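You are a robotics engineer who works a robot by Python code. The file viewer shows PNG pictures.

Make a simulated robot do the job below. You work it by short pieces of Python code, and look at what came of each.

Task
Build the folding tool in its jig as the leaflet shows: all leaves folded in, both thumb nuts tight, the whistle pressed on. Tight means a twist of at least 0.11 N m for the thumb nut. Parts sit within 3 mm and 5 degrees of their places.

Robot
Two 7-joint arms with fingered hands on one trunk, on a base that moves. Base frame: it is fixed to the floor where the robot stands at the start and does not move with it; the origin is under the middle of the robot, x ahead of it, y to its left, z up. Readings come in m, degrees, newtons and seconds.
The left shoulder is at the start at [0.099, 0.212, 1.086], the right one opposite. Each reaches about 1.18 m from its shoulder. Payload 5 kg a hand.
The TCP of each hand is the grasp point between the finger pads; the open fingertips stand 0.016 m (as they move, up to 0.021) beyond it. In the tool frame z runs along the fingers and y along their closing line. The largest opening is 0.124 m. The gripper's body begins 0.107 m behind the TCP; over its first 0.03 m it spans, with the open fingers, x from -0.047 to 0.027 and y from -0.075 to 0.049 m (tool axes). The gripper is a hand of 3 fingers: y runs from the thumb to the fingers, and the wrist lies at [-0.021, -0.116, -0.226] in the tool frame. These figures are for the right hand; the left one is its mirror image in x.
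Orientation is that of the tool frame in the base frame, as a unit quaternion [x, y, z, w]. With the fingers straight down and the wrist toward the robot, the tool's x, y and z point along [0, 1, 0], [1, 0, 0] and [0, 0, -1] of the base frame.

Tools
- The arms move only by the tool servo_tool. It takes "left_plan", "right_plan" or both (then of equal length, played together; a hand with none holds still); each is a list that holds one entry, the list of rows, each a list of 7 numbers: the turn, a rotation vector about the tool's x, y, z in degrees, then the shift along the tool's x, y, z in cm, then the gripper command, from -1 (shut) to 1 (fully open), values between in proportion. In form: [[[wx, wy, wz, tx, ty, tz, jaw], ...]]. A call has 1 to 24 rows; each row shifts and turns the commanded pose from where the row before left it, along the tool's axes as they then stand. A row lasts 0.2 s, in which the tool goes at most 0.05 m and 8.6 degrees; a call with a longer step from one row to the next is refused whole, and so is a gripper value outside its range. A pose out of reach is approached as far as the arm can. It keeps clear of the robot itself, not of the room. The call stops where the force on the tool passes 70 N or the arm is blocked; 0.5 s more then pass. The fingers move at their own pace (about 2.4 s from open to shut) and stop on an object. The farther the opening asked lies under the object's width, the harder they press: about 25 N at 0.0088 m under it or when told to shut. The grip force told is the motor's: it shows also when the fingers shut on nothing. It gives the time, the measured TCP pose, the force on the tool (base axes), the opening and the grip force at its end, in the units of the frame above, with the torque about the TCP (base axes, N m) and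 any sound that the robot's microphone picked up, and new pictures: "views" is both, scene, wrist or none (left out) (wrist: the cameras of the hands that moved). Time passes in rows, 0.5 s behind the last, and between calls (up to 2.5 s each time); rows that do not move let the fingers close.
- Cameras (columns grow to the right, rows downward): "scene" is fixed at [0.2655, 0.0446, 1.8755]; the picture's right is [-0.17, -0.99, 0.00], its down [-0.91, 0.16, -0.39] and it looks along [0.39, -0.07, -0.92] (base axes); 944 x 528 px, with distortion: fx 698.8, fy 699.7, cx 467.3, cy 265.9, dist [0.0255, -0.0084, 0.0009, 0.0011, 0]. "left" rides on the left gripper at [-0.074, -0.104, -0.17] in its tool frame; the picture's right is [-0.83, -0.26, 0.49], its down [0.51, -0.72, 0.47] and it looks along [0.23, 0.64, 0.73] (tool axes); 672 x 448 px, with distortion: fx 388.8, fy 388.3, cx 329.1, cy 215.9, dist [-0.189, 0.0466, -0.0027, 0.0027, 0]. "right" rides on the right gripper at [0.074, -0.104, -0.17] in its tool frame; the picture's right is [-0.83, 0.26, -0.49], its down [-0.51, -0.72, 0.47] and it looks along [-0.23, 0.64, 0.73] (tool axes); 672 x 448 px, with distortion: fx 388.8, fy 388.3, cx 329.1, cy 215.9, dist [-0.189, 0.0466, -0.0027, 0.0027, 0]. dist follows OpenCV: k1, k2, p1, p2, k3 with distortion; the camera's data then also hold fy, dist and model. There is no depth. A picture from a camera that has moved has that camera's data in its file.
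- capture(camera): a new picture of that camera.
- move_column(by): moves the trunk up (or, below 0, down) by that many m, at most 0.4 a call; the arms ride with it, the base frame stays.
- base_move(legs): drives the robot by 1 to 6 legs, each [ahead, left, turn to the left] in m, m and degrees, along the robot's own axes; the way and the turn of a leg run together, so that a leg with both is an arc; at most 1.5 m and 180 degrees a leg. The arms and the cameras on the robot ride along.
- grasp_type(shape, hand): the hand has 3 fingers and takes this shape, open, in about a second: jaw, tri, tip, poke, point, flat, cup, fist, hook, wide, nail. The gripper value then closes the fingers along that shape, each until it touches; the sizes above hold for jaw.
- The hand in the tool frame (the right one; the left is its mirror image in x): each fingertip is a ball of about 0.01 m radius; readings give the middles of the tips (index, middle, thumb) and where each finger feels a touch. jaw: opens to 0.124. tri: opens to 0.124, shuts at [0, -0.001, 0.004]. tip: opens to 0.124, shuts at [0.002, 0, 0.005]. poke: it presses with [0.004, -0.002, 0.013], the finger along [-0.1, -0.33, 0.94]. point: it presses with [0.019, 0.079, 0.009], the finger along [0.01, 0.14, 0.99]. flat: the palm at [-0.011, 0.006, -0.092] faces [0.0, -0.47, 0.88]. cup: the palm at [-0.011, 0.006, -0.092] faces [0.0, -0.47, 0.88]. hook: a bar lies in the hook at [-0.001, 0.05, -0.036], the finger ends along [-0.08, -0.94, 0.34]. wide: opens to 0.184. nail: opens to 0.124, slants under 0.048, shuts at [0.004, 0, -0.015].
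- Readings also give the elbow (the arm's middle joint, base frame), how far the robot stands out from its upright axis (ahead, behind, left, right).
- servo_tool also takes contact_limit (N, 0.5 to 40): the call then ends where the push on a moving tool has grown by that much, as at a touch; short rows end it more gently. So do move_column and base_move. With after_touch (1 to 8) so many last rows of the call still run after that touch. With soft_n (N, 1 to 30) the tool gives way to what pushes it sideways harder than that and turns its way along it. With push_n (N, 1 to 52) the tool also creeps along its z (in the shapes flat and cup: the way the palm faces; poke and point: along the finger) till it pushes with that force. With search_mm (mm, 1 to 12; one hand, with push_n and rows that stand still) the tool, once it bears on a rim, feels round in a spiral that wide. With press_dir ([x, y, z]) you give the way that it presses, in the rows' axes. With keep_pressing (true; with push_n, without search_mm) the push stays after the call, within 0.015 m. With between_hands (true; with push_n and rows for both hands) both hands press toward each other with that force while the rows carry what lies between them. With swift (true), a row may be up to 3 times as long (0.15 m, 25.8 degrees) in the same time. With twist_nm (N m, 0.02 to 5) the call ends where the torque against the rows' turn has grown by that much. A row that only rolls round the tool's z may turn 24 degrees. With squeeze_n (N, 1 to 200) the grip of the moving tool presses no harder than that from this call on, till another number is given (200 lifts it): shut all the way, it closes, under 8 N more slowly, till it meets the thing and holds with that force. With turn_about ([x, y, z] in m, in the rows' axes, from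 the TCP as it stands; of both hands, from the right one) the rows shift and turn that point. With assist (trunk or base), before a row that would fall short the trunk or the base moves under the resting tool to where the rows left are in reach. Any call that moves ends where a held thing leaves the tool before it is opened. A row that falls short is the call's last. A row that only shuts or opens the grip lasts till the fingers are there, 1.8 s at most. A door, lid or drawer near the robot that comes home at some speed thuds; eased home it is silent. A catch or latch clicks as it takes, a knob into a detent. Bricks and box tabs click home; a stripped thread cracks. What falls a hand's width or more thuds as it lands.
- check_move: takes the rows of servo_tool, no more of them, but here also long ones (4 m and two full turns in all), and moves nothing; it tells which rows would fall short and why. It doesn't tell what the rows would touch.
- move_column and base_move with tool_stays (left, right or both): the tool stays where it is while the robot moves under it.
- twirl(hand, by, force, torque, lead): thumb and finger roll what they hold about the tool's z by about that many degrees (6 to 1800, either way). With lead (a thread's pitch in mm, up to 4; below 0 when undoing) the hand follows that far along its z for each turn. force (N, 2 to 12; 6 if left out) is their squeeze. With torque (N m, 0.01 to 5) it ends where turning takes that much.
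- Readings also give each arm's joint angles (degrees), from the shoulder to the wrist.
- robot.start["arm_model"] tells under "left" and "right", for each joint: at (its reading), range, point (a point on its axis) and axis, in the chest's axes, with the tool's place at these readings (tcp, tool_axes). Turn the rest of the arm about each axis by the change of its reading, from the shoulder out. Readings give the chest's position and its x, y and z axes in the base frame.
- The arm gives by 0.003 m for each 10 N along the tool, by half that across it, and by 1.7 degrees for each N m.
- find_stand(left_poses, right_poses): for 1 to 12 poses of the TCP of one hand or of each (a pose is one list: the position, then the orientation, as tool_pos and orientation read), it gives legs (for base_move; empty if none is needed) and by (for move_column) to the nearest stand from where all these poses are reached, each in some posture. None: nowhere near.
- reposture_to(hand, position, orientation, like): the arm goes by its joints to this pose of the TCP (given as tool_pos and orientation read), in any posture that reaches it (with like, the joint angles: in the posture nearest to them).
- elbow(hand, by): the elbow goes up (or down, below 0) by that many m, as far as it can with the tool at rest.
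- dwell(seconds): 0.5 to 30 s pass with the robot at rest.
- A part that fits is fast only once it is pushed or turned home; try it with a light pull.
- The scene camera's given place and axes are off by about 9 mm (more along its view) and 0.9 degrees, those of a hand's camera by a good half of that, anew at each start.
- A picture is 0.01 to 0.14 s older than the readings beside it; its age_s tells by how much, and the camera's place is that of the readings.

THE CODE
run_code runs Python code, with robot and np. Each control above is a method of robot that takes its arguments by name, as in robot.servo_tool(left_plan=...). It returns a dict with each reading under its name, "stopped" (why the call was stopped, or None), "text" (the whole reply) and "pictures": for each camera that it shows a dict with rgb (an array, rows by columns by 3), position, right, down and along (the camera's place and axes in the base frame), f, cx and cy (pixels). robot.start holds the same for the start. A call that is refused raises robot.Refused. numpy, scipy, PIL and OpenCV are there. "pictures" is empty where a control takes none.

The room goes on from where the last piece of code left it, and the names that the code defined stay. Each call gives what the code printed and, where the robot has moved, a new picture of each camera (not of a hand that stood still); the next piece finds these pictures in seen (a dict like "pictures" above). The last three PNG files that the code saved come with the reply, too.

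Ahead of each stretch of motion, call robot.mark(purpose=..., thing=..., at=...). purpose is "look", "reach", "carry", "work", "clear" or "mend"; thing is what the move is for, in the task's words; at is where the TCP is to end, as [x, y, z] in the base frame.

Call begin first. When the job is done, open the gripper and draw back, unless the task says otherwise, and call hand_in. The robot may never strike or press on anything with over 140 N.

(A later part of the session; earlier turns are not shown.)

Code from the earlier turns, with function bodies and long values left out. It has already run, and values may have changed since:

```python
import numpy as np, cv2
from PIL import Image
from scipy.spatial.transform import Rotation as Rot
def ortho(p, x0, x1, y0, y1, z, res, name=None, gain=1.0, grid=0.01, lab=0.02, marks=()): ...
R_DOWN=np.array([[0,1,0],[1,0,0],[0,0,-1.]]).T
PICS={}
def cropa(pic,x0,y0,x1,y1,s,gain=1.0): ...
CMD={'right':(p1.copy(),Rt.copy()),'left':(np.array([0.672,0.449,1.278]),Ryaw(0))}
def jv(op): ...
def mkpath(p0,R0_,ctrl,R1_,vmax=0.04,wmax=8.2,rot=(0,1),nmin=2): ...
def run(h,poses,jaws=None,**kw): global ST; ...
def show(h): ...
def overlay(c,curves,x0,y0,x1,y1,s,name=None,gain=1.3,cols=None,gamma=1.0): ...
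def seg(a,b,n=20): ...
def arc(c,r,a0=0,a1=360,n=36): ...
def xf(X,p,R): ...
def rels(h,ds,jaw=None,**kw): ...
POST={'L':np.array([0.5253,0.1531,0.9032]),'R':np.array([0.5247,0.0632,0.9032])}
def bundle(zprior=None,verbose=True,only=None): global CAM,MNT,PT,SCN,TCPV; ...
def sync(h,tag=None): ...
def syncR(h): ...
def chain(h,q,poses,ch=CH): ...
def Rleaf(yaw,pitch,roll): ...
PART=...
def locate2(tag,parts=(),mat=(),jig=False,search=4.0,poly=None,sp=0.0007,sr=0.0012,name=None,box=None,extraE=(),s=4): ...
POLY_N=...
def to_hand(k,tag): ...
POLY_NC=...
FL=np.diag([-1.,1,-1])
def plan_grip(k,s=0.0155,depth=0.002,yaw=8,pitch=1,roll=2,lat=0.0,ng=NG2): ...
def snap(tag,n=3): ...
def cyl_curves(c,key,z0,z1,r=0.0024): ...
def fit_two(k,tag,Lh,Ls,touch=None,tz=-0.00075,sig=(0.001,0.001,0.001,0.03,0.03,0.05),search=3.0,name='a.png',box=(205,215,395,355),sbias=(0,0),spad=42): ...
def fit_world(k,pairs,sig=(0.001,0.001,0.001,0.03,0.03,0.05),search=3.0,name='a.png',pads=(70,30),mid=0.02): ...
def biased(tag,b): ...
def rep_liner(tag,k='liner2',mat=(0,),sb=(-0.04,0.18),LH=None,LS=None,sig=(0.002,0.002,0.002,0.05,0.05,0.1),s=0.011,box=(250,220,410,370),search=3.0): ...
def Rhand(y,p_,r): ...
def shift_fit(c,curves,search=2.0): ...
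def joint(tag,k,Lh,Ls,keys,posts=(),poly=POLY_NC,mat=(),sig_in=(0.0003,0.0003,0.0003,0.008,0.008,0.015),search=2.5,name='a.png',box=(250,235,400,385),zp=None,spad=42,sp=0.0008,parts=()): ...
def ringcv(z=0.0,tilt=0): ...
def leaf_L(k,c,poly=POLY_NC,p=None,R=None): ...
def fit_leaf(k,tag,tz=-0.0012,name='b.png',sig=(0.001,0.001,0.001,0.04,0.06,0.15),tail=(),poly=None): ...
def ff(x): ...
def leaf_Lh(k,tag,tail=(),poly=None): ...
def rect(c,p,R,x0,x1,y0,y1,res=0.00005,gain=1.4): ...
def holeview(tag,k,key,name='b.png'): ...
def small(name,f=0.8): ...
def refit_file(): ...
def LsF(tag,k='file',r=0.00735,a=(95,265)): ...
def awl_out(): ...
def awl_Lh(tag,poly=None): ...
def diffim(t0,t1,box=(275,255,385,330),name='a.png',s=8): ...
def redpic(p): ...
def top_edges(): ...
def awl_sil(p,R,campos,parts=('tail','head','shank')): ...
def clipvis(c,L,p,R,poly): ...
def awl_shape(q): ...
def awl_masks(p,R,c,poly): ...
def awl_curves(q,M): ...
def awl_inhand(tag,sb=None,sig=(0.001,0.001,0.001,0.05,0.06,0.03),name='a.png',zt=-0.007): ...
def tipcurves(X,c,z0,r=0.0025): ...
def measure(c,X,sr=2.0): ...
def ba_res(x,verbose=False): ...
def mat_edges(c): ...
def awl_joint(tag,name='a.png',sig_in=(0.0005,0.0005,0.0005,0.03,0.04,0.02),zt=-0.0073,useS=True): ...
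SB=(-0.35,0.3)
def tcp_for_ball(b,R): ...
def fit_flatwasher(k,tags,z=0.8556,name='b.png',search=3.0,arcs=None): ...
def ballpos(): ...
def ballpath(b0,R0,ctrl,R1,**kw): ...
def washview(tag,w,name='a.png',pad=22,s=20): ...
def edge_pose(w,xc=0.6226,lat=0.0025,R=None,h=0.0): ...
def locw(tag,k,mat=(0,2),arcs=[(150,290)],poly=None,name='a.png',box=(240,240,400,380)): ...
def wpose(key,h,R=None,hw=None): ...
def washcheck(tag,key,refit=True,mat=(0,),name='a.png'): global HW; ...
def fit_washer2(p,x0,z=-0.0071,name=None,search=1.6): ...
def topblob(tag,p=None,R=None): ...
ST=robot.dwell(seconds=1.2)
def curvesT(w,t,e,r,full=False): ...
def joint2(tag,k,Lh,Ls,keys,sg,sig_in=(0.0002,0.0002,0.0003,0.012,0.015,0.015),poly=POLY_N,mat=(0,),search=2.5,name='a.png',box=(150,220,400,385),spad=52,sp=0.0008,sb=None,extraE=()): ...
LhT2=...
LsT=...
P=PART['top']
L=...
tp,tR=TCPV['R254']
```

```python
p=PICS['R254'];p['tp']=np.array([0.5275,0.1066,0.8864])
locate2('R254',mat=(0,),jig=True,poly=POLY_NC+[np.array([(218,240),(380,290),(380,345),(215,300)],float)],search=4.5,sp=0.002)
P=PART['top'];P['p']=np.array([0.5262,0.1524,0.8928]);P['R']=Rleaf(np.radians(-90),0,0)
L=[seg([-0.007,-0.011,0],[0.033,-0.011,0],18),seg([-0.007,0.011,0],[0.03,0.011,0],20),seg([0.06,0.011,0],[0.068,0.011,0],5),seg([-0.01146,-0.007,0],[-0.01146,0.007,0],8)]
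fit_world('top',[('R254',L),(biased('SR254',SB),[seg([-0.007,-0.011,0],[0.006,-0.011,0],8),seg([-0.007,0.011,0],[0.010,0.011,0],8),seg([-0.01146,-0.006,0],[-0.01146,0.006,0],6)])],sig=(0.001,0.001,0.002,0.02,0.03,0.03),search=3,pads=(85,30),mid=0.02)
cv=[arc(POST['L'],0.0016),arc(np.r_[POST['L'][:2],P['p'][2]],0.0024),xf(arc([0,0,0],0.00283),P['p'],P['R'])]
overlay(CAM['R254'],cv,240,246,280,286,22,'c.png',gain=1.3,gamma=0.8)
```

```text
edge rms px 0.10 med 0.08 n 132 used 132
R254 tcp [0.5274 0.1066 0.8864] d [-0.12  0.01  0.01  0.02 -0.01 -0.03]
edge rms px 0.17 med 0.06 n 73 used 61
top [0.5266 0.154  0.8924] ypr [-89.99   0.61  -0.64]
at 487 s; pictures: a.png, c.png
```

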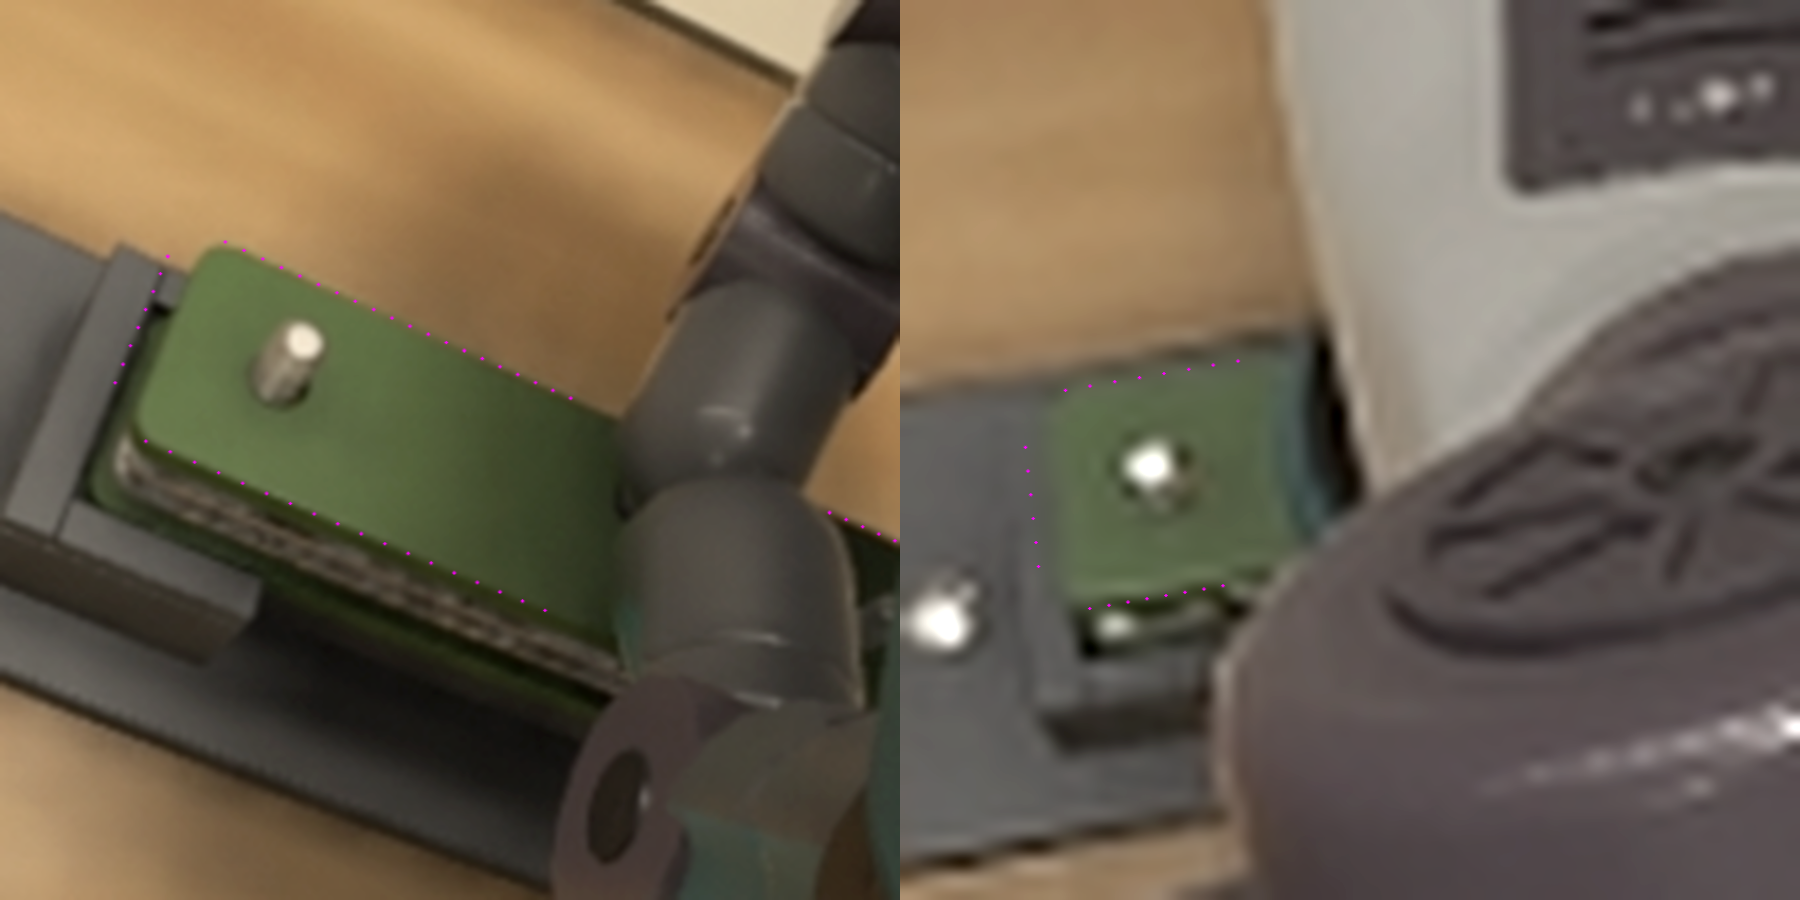

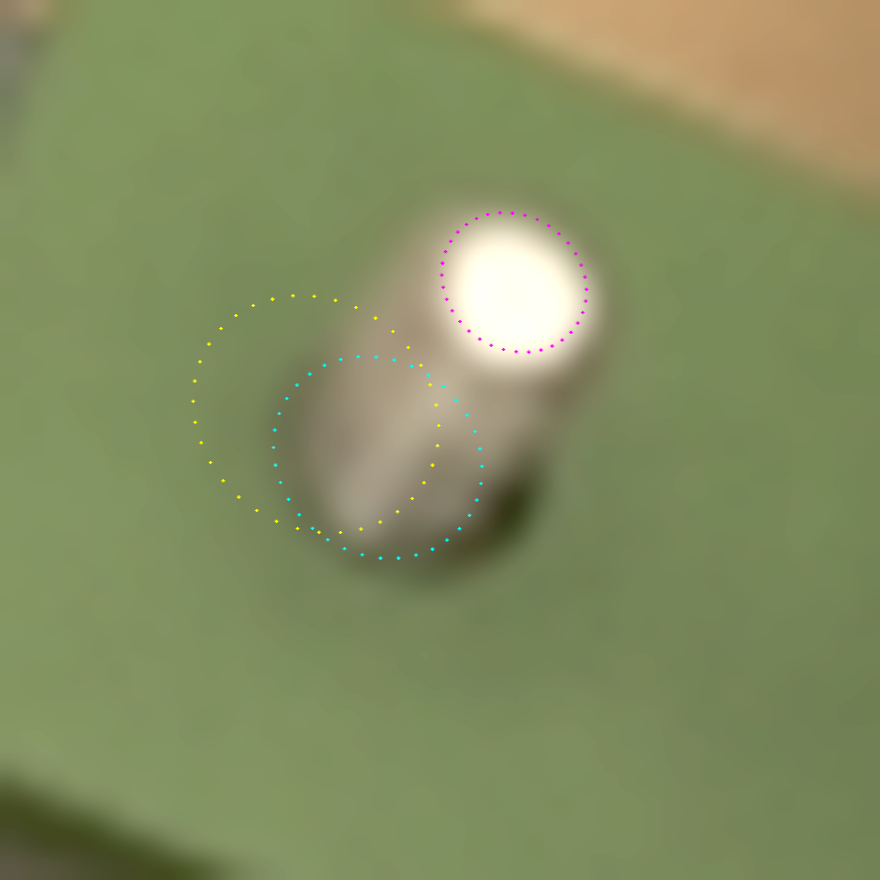

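```python
P=PART['top'];P['p']=np.array([0.526,0.1518,0.8928]);P['R']=Rleaf(np.radians(-90),0,0)
L=[seg([-0.007,-0.011,0],[0.033,-0.011,0],18),seg([-0.007,0.011,0],[0.03,0.011,0],20),seg([0.06,0.011,0],[0.068,0.011,0],5),seg([-0.01146,-0.007,0],[-0.01146,0.007,0],8)]
fit_world('top',[('R254',L),(biased('SR254',SB),[seg([-0.007,-0.011,0],[0.006,-0.011,0],8),seg([-0.007,0.011,0],[0.010,0.011,0],8),seg([-0.01146,-0.006,0],[-0.01146,0.006,0],6)])],sig=(0.001,0.001,0.002,0.02,0.02,0.02),search=1.8,pads=(85,30),mid=0.02)
cv=[arc(POST['L'],0.0016),arc(np.r_[POST['L'][:2],P['p'][2]],0.0024),xf(arc([0,0,0],0.00283),P['p'],P['R'])]
overlay(CAM['R254'],cv,240,246,280,286,22,'c.png',gain=1.3,gamma=0.8)
ST=robot.dwell(seconds=0.5);show('right')
```

```text
edge rms px 0.14 med 0.05 n 73 used 64
top [0.5265 0.1514 0.8925] ypr [-90.08   0.48  -0.55]
t 490.5 right [0.5278 0.1063 0.8857] -cmd mm [-0.1  0.1  3.5] ypr [-4.47  2.56  3.31] F [0.5, -0.8, 2.6] T [-0.07, 0.09, 0.02] open 0.0001 grip 6.8
   q [128.4, 35.2, -106.5, 124.6, 52.2, -78.2, 102.5] elbow [0.3752, -0.3495, 1.2182] tips [[0.0077, 0.0035, -0.0164], [-0.0122, -0.0019, -0.0714], [0.0019, -0.0099, -0.0173]]
    ['left_mean force: [-0.06, -0.24, -0.09]', 'right_mean force: [0.13, 0.42, 4.94]']
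at 491 s; pictures: scene, a.png, c.png
```

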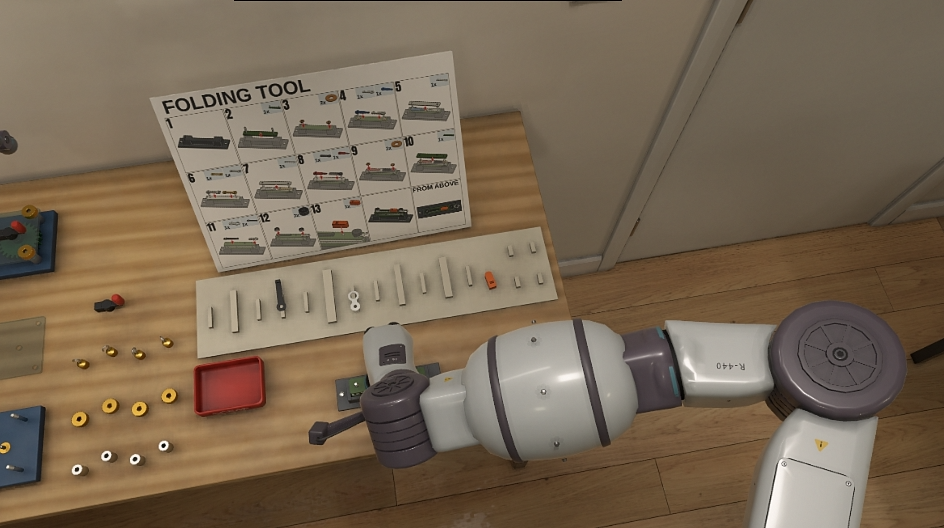

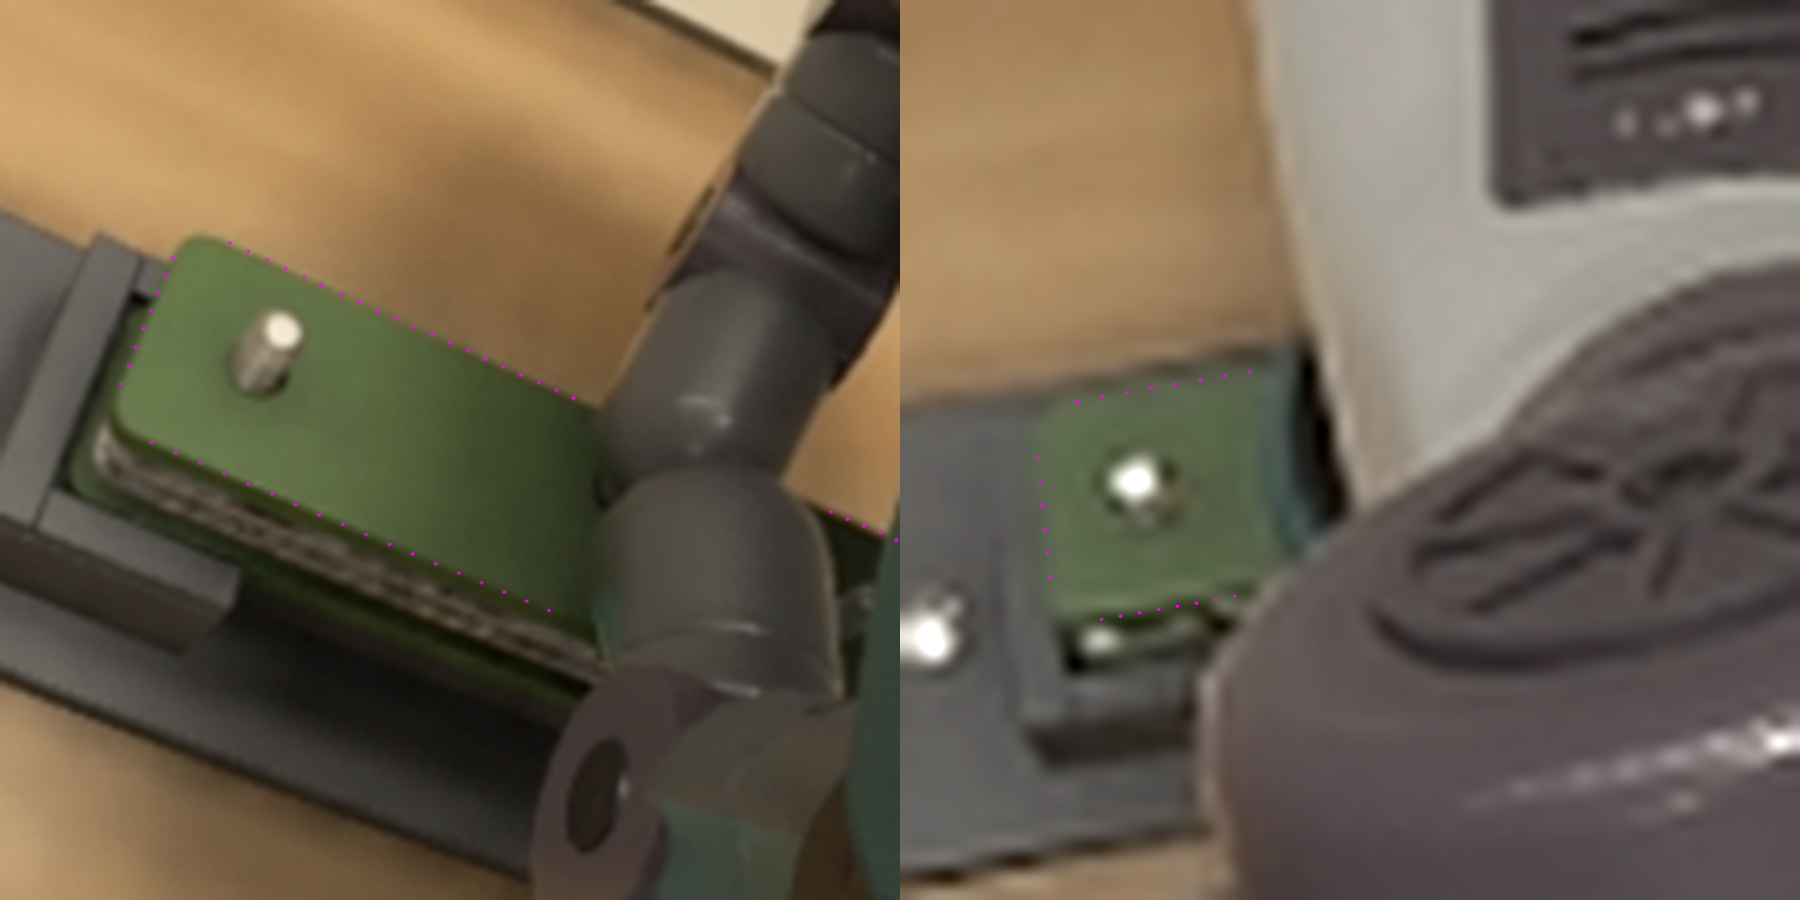

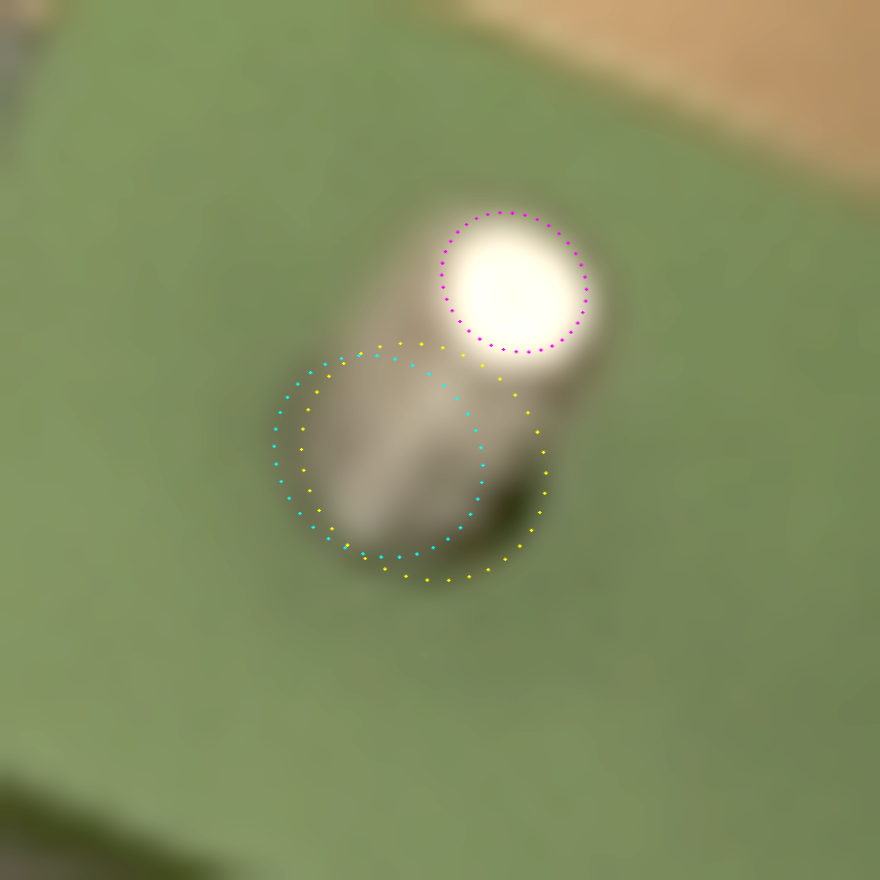

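```python
STACKZ=0.8925
for k in ('clip','ring'):
    P=PART[k];print(k,P.keys(),P['t'],P['holes'],[(np.round(X[0],4).tolist(),np.round(X[-1],4).tolist(),len(X)) for X in P.get('out',[])])
P=PART['clip']
ims=[rect(CAM[t],P['p'],P['R'],-0.012,0.056,-0.012,0.012,res=0.00005,gain=1.5) for t in ('R249','R177')]
Image.fromarray(np.vstack(ims)).save('a.png')
P=PART['ring']
ims=[rect(CAM[t],P['p'],P['R'],-0.012,0.04,-0.012,0.012,res=0.00005,gain=1.2) for t in ('R249','R177')]
Image.fromarray(np.vstack(ims)).save('b.png')
Image.fromarray(np.hstack([cropa(PICS['R249'],160,10,230,80,10,1.3),cropa(PICS['R249'],280,95,350,165,10,1.2)])).save('c.png')
```

```text
clip dict_keys(['p', 'R', 't', 'out', 'holes']) 0.001 [(0, 0)] [([0.0048, 0.0057, 0.0], [0.0048, -0.0057, 0.0], 30), ([0.008, -0.0047, 0.0], [0.04, -0.0038, 0.0], 16), ([0.04, 0.0038, 0.0], [0.008, 0.0047, 0.0], 16)]
ring dict_keys(['p', 'R', 't', 'out', 'holes']) 0.001 [(0, 0)] [([0.0044, 0.0061, 0.0], [0.0044, -0.0061, 0.0], 30)]
at 491 s; pictures: a.png, b.png, c.png
```

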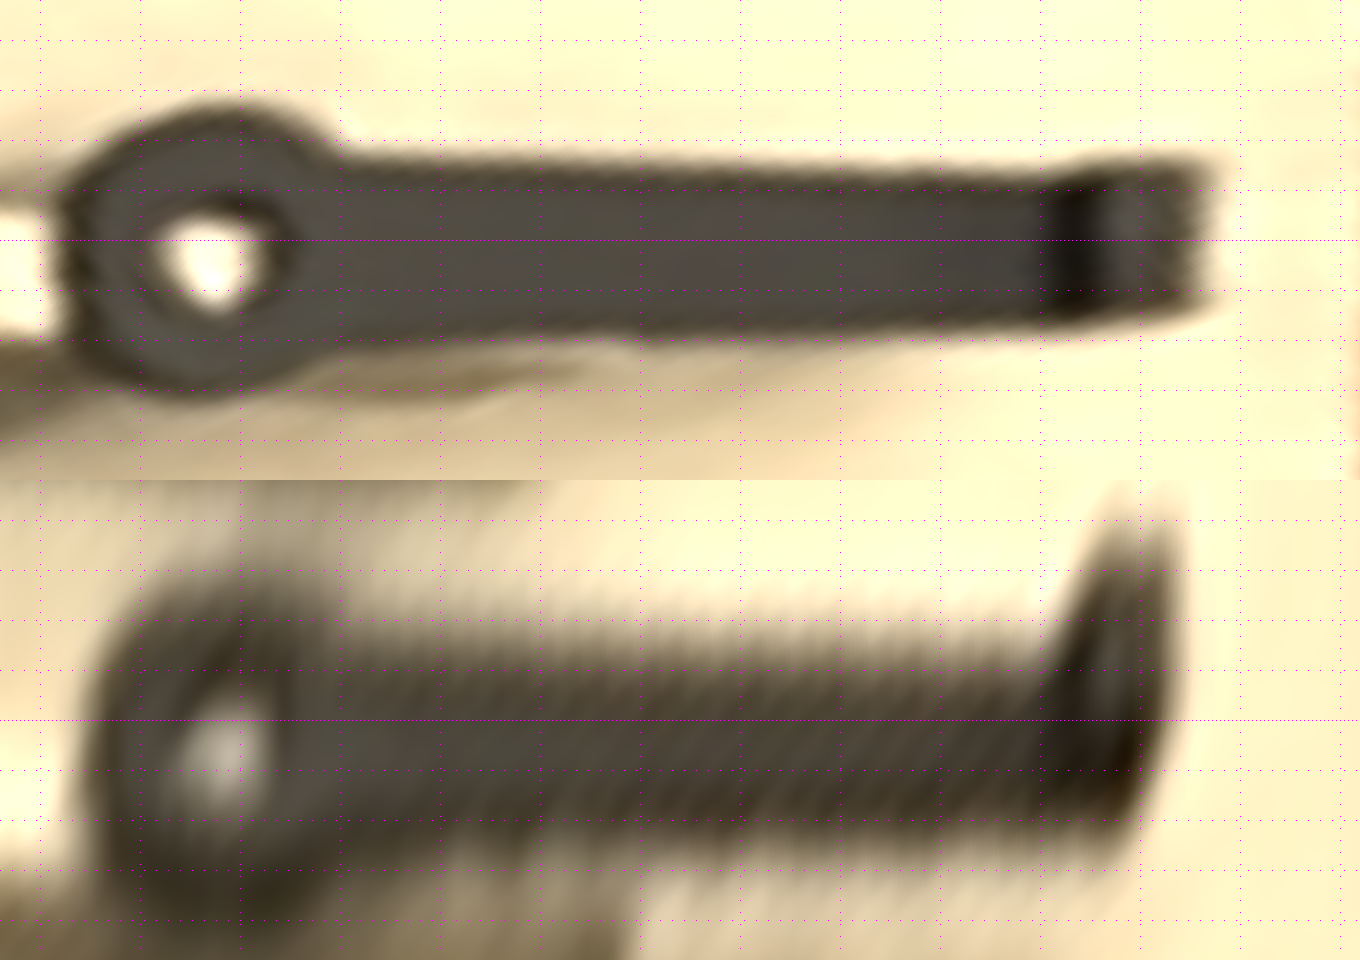

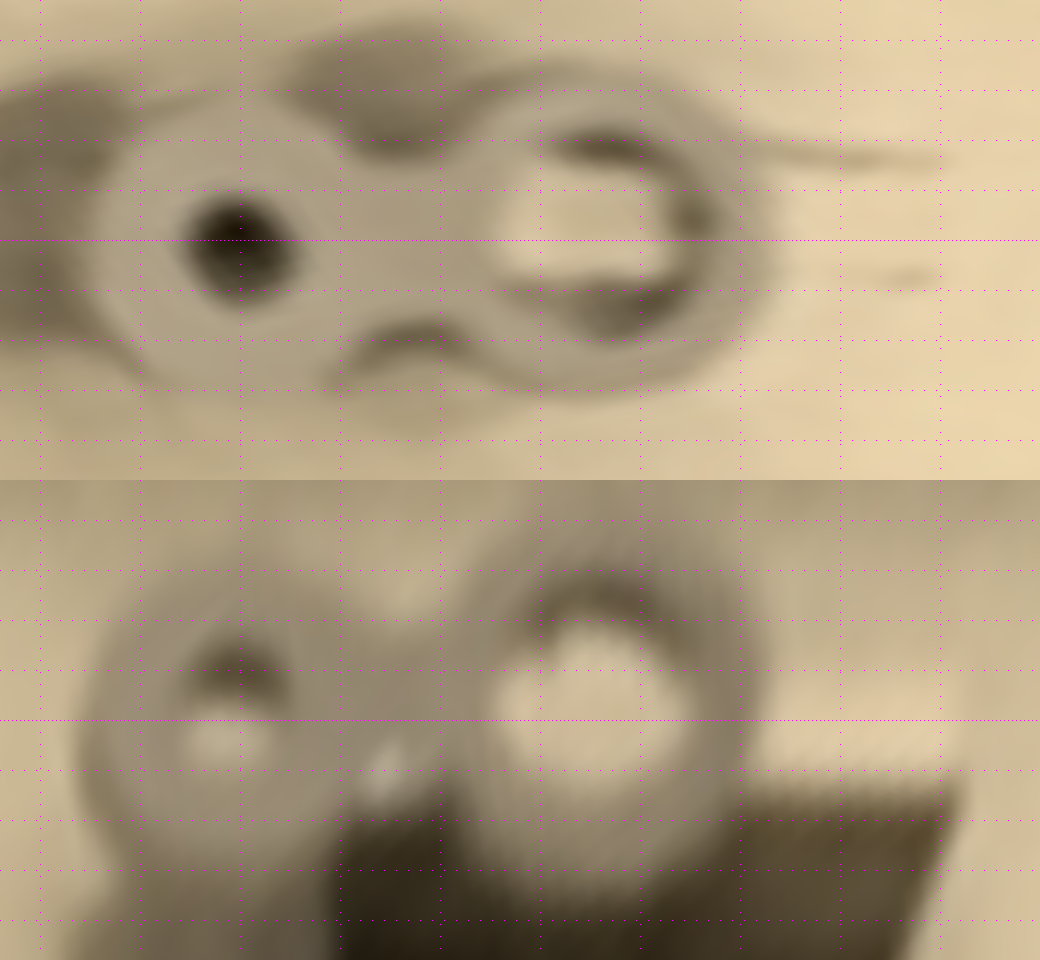

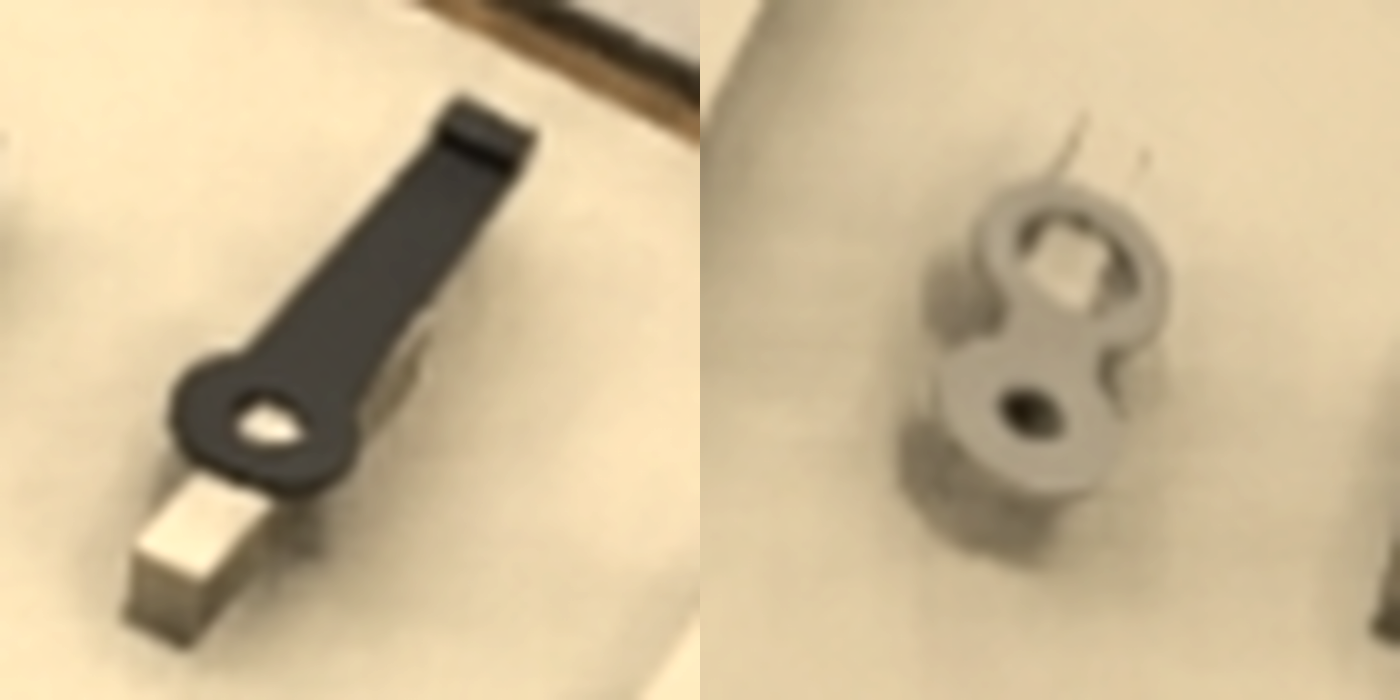

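```python
NGC=np.array([0.003,-0.001,-0.0083])
P=PART['clip'];P['p']=np.array([0.6797,0.2580,0.8644])
pg,Rg=plan_grip('clip',s=0.027,depth=0.0005,yaw=6,pitch=4,roll=0.0,ng=NGC)
print(pg,Rot.from_matrix(Rg@R_DOWN.T).as_euler('ZYX',degrees=True))
sync('right');syncR('right');p0=CMD['right'][0];hov=pg+[0,0,0.014]
robot.mark(purpose='clear',thing='top scale',at=np.round(p0+[0,0,0.03],4).tolist())
ps=mkpath(p0,CMD['right'][1],[p0+[0,0,0.055],p0+[0.02,0.01,0.07],hov+[-0.02,-0.02,0.06],hov],Rg,vmax=0.028,rot=(0.14,0.9))
print(len(ps),[np.round(p,3).tolist() for p,R in ps])
q=chain('right',np.array(ST['right_joint angles'],float),ps[::4]+[ps[-1]])
robot.mark(purpose='reach',thing='clip',at=np.round(pg,4).tolist())
run('right',ps,[-1.0]*2+[jv(0.012)]*(len(ps)-3),squeeze_n=6);show('right');snap('R255')
```

```text
[0.7091 0.2602 0.8554] [86.9195  0.418   3.9766]
19 [[0.528, 0.106, 0.886], [0.528, 0.106, 0.888], [0.528, 0.106, 0.893], [0.529, 0.107, 0.903], [0.533, 0.11, 0.916], [0.543, 0.117, 0.928], [0.559, 0.13, 0.934], [0.578, 0.145, 0.936], [0.597, 0.161, 0.935], [0.615, 0.177, 0.931], [0.633, 0.193, 0.926], [0.651, 0.208, 0.919], [0.668, 0.223, 0.911], [0.683, 0.236, 0.902], [0.694, 0.246, 0.892], [0.702, 0.253, 0.883], [0.706, 0.257, 0.876], [0.709, 0.26, 0.871], [0.709, 0.26, 0.869]]
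[0.528 0.106 0.886] e 0.0000 m 19.6 [ 122.   36. -100.  124.   50.  -82.   99.] elbow [ 0.371 -0.355  1.181]
[0.533 0.11  0.916] e 0.0000 m 19.9 [122.  37. -96. 124.  53. -82.  92.] elbow [ 0.367 -0.362  1.184]
[0.597 0.161 0.935] e 0.0000 m 33.5 [118.  35. -89. 111.  63. -64.  52.] elbow [ 0.377 -0.344  1.16 ]
[0.668 0.223 0.911] e 0.0000 m 47.6 [113.  25. -84.  87.  87. -56.   0.] elbow [ 0.411 -0.266  1.123]
[0.706 0.257 0.876] e 0.0000 m 36.5 [109.  13. -79.  65. 102. -66. -40.] elbow [ 0.429 -0.177  1.09 ]
[0.709 0.26  0.869] e 0.0000 m 35.8 [109.  13. -78.  64. 101. -66. -41.] elbow [ 0.429 -0.171  1.085]
t 494.7 right [0.7092 0.2613 0.8681] -cmd mm [ 0.1  1.1 -1.3] ypr [87.03  0.33  4.  ] F [0.0, -0.3, -0.8] T [-0.01, 0.01, 0.04] open 0.0112 grip 0.0
   q [114.3, 13.4, -89.2, 64.5, 111.3, -60.0, -42.6] elbow [0.4332, -0.1768, 1.1249] tips [[0.0048, 0.0157, -0.0141], [-0.0132, -0.0045, -0.0566], [0.0018, -0.0171, -0.0163]]
    ["right joints allow a turn about the tool's z of: [190.0, -50.0]"]
at 495 s; pictures: scene, right
```

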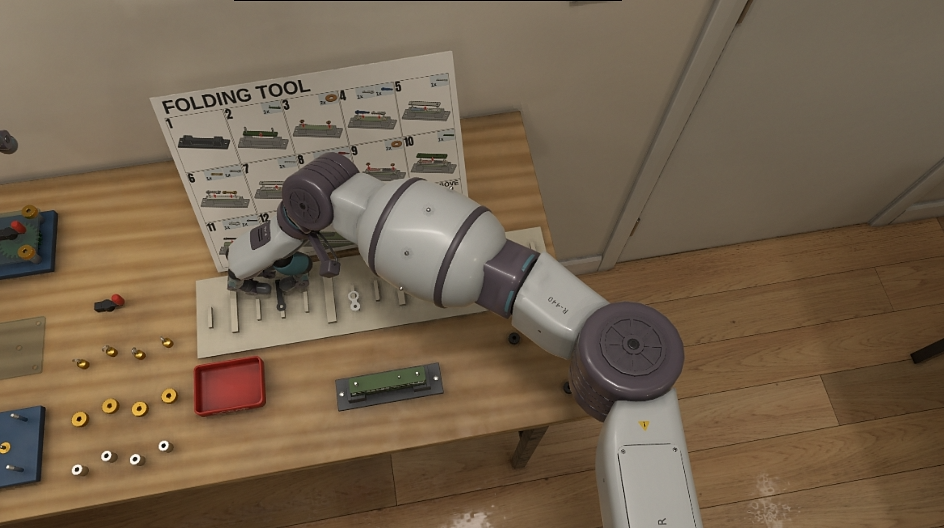

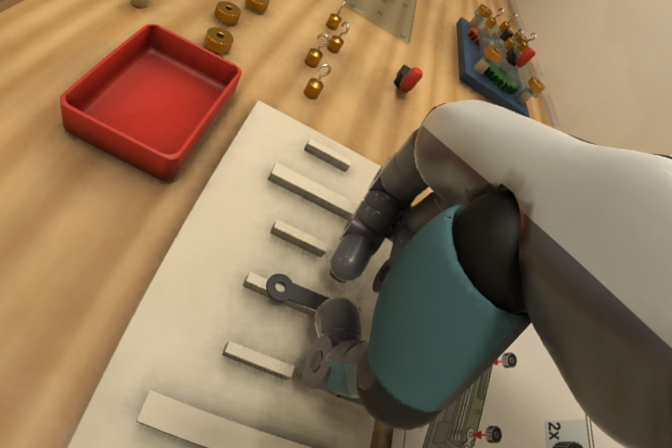

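```python
Image.fromarray(cropa(PICS['SR255'],325,350,455,420,12,1.3)).save('c.png')
tp,tR,E=locate2('R255',mat=(0,3),poly=POLY_N)
P=PART['clip']
def clipL(s1=0.021,s2=None):
    hw=lambda s:0.0047-(s-0.008)*0.001/0.032
    s2=s2 or s1
    return [arc([0,0,0],0.0074,50,310,30),seg([0.008,-hw(0.008),-0.0006],[s2,-hw(s2),-0.0006],10),seg([0.008,hw(0.008),0],[s1,hw(s1),0],10),arc([0,0,-0.0003],0.0027,0,360,14)]
fit_world('clip',[('R255',clipL(0.023,0.021))],sig=(0.001,0.001,0.0002,0.04,0.003,0.003),search=3,pads=(45,30),mid=0.012)
pg,Rg=plan_grip('clip',s=0.027,depth=0.0005,yaw=6,pitch=4,roll=0.0,ng=NGC);print(pg,pg-tp,Rot.from_matrix(Rg@R_DOWN.T).as_euler('ZYX',degrees=True))
ortho(CAM['R255'],0.64,0.74,0.20,0.32,0.8633,0.00012,'o.png',gain=1.1)
```

```text
edge rms px 0.11 med 0.07 n 88 used 88
R255 tcp [0.7093 0.2605 0.8671] d [ 0.13 -0.8  -0.99 -0.03  0.04 -0.1 ]
edge rms px 0.30 med 0.21 n 64 used 61
clip [0.6797 0.2579 0.8644] ypr [ 2.69 -0.02  0.01]
[0.7091 0.26   0.8554] [-0.0002 -0.0005 -0.0117] [86.7039  0.4082  3.9602]
at 495 s; pictures: c.png, a.png, o.png
```

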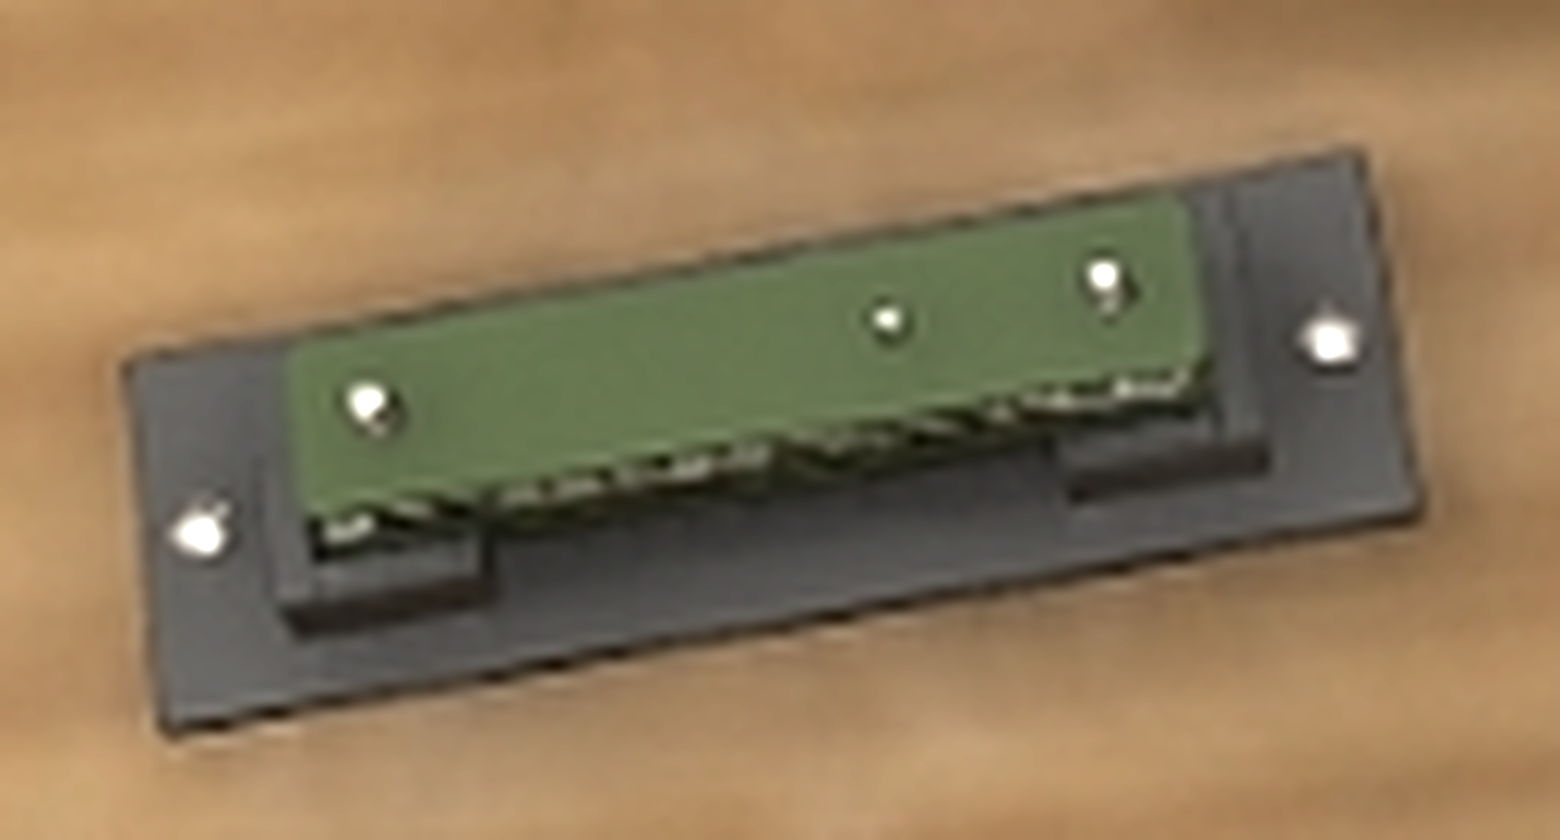

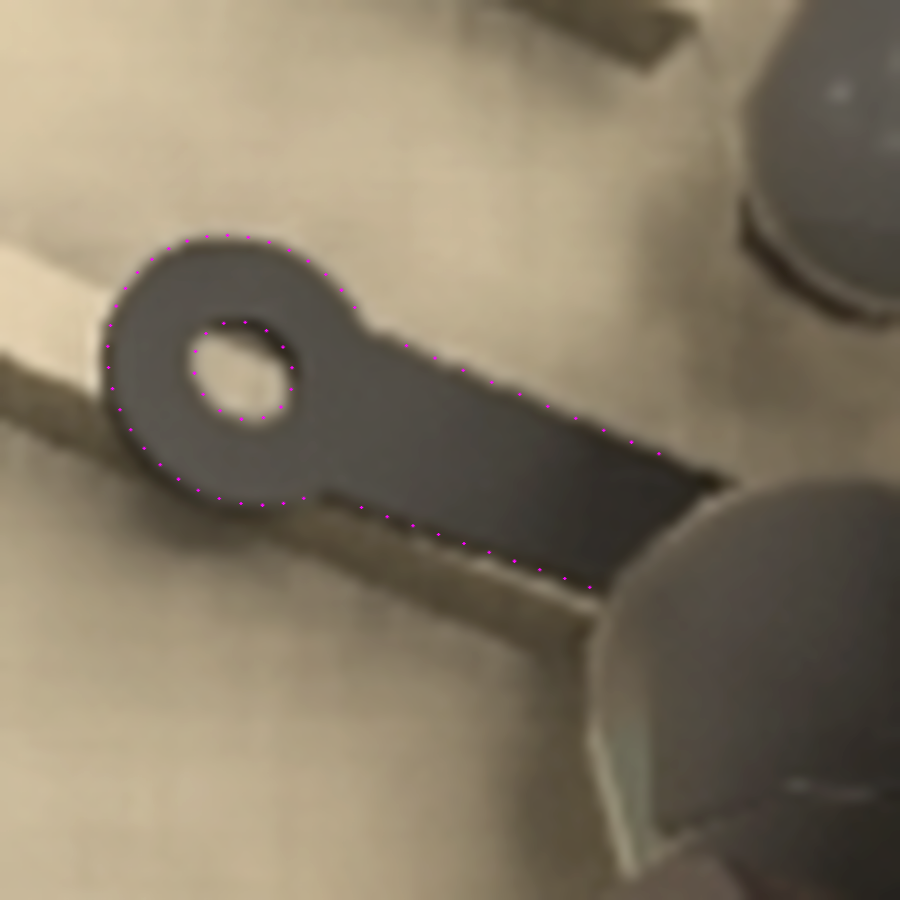

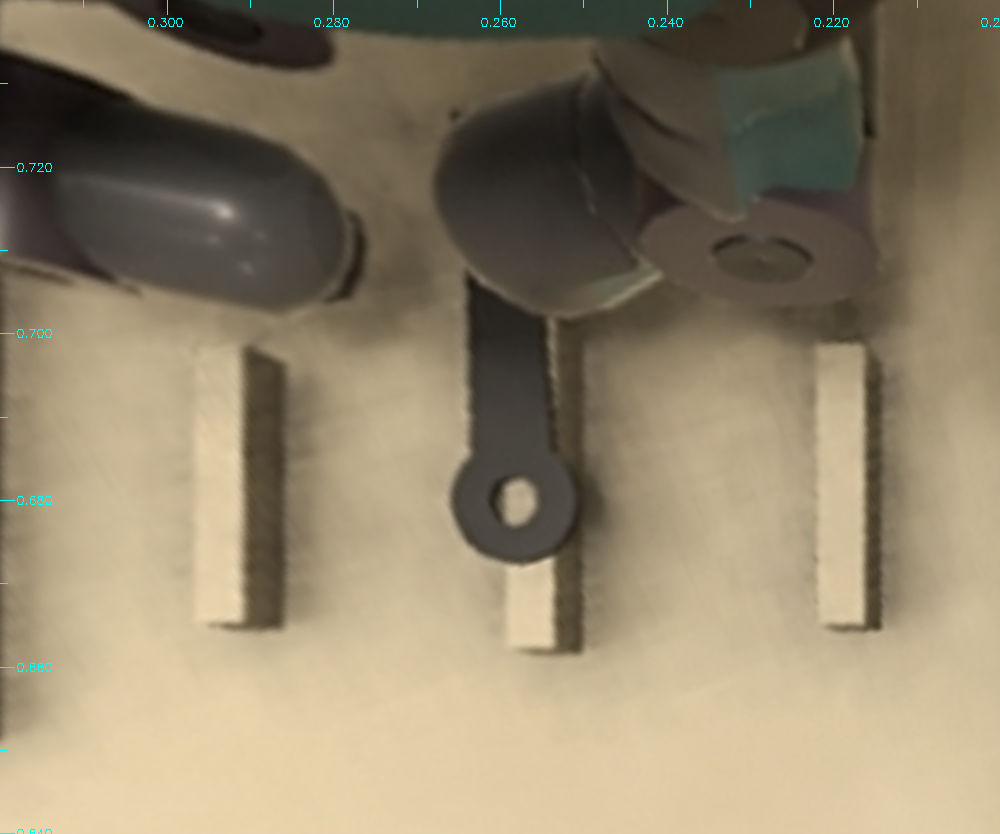

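```python
pg,Rg=plan_grip('clip',s=0.030,depth=0.0005,yaw=6,pitch=4,roll=0.0,ng=NGC)
tp,tR=TCPV['R255'];CMD['right']=(tp+[0,0.0002,0.0003],tR.copy());d=pg+[0,-0.0004,0]-CMD['right'][0];print(pg,d)
rels('right',[d*[a,a,b] for a,b in ((0.35,0.12),(0.8,0.35),(1,0.6),(1,0.8),(1,0.93),(1,1.0))],contact_limit=1.5);show('right');snap('R256')
tp,tR,E=locate2('R256',mat=(0,3),poly=POLY_N)
fit_world('clip',[('R256',clipL(0.024,0.022))],sig=(0.001,0.001,0.0002,0.04,0.003,0.003),search=3,pads=(45,30),mid=0.018)
to_hand('clip','R256');P=PART['clip']
print('top edges in tool',[np.round((P['tp']+P['tR']@[0.030,y,0])*1000,2) for y in (0.004,-0.004)],np.round(Rot.from_matrix(FL@P['tR']).as_euler('ZYX',degrees=True),2))
```

```text
[0.7121 0.2601 0.8554] [ 0.0028 -0.001  -0.012 ]
t 496.2 right [0.7118 0.2596 0.8553] -cmd mm [-0.3 -0.1 -0.1] ypr [86.92  0.33  3.89] F [0.5, -0.1, -0.2] T [0.01, -0.04, 0.01] open 0.0112 grip 0.1
   q [114.4, 13.2, -90.5, 63.6, 112.3, -59.1, -43.8] elbow [0.435, -0.1728, 1.1208] tips [[0.0048, 0.0157, -0.0141], [-0.0132, -0.0045, -0.0566], [0.0018, -0.0171, -0.0163]]
    ["right joints allow a turn about the tool's z of: [190.0, -50.0]"]
edge rms px 0.11 med 0.07 n 89 used 89
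R256 tcp [0.7126 0.2591 0.8546] d [ 0.78 -0.47 -0.73 -0.02  0.05 -0.05]
edge rms px 0.31 med 0.16 n 64 used 63
clip [0.6795 0.2582 0.8644] ypr [ 2.9  -0.03 -0.  ]
top edges in tool [array([ 4.24,  4.29, -9.61]), array([ 3.39, -3.67, -9.62])] [ 6.05 -3.98 -0.07]
at 496 s; pictures: scene, right, a.png
```

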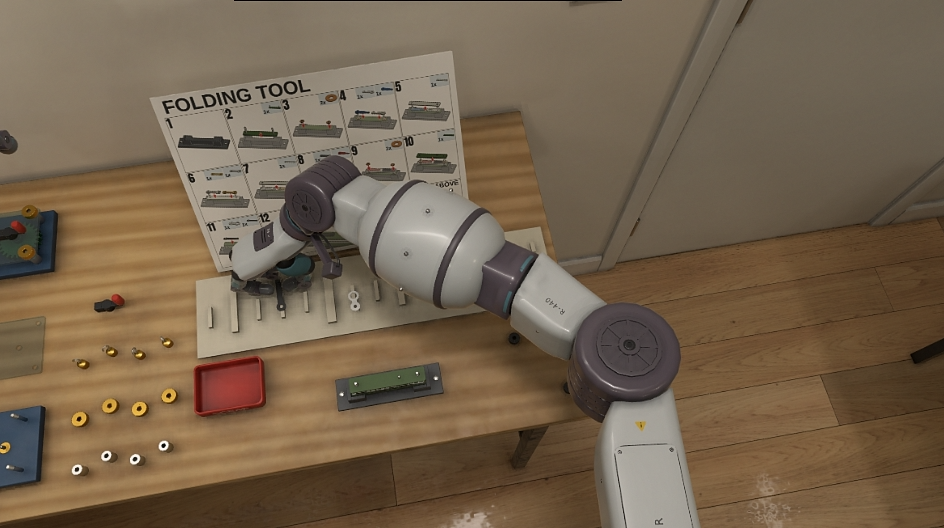

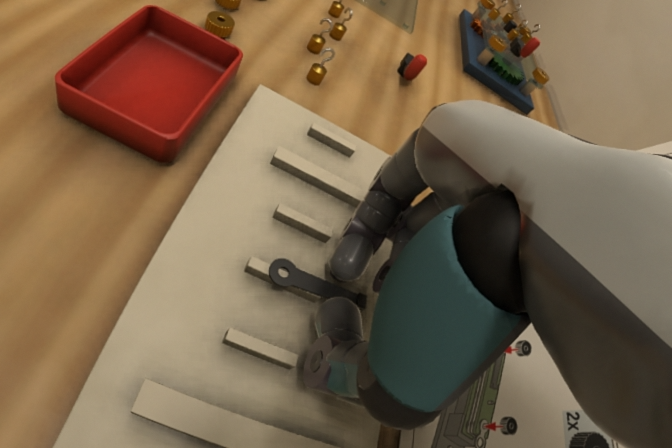

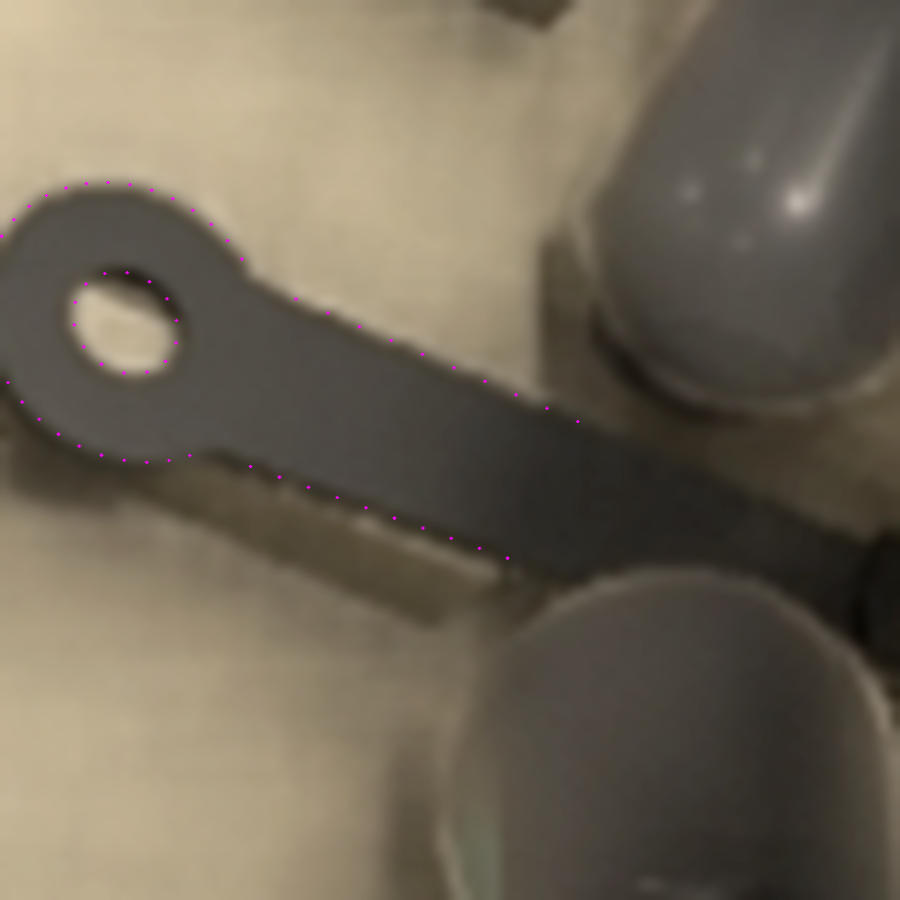

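```python
P=PART['clip']
Image.fromarray(np.hstack([overlay(CAM['R256'],[xf(X,P['p'],P['R']) for X in clipL(0.04)],240,220,400,380,5,gain=1.8,gamma=0.7),cropa(PICS['R256'],240,220,400,380,5,2.0)])).save('a.png')
Image.fromarray(PICS['SR256']['rgb']).save('b.png')
```

```text
at 496 s; pictures: a.png, b.png
```

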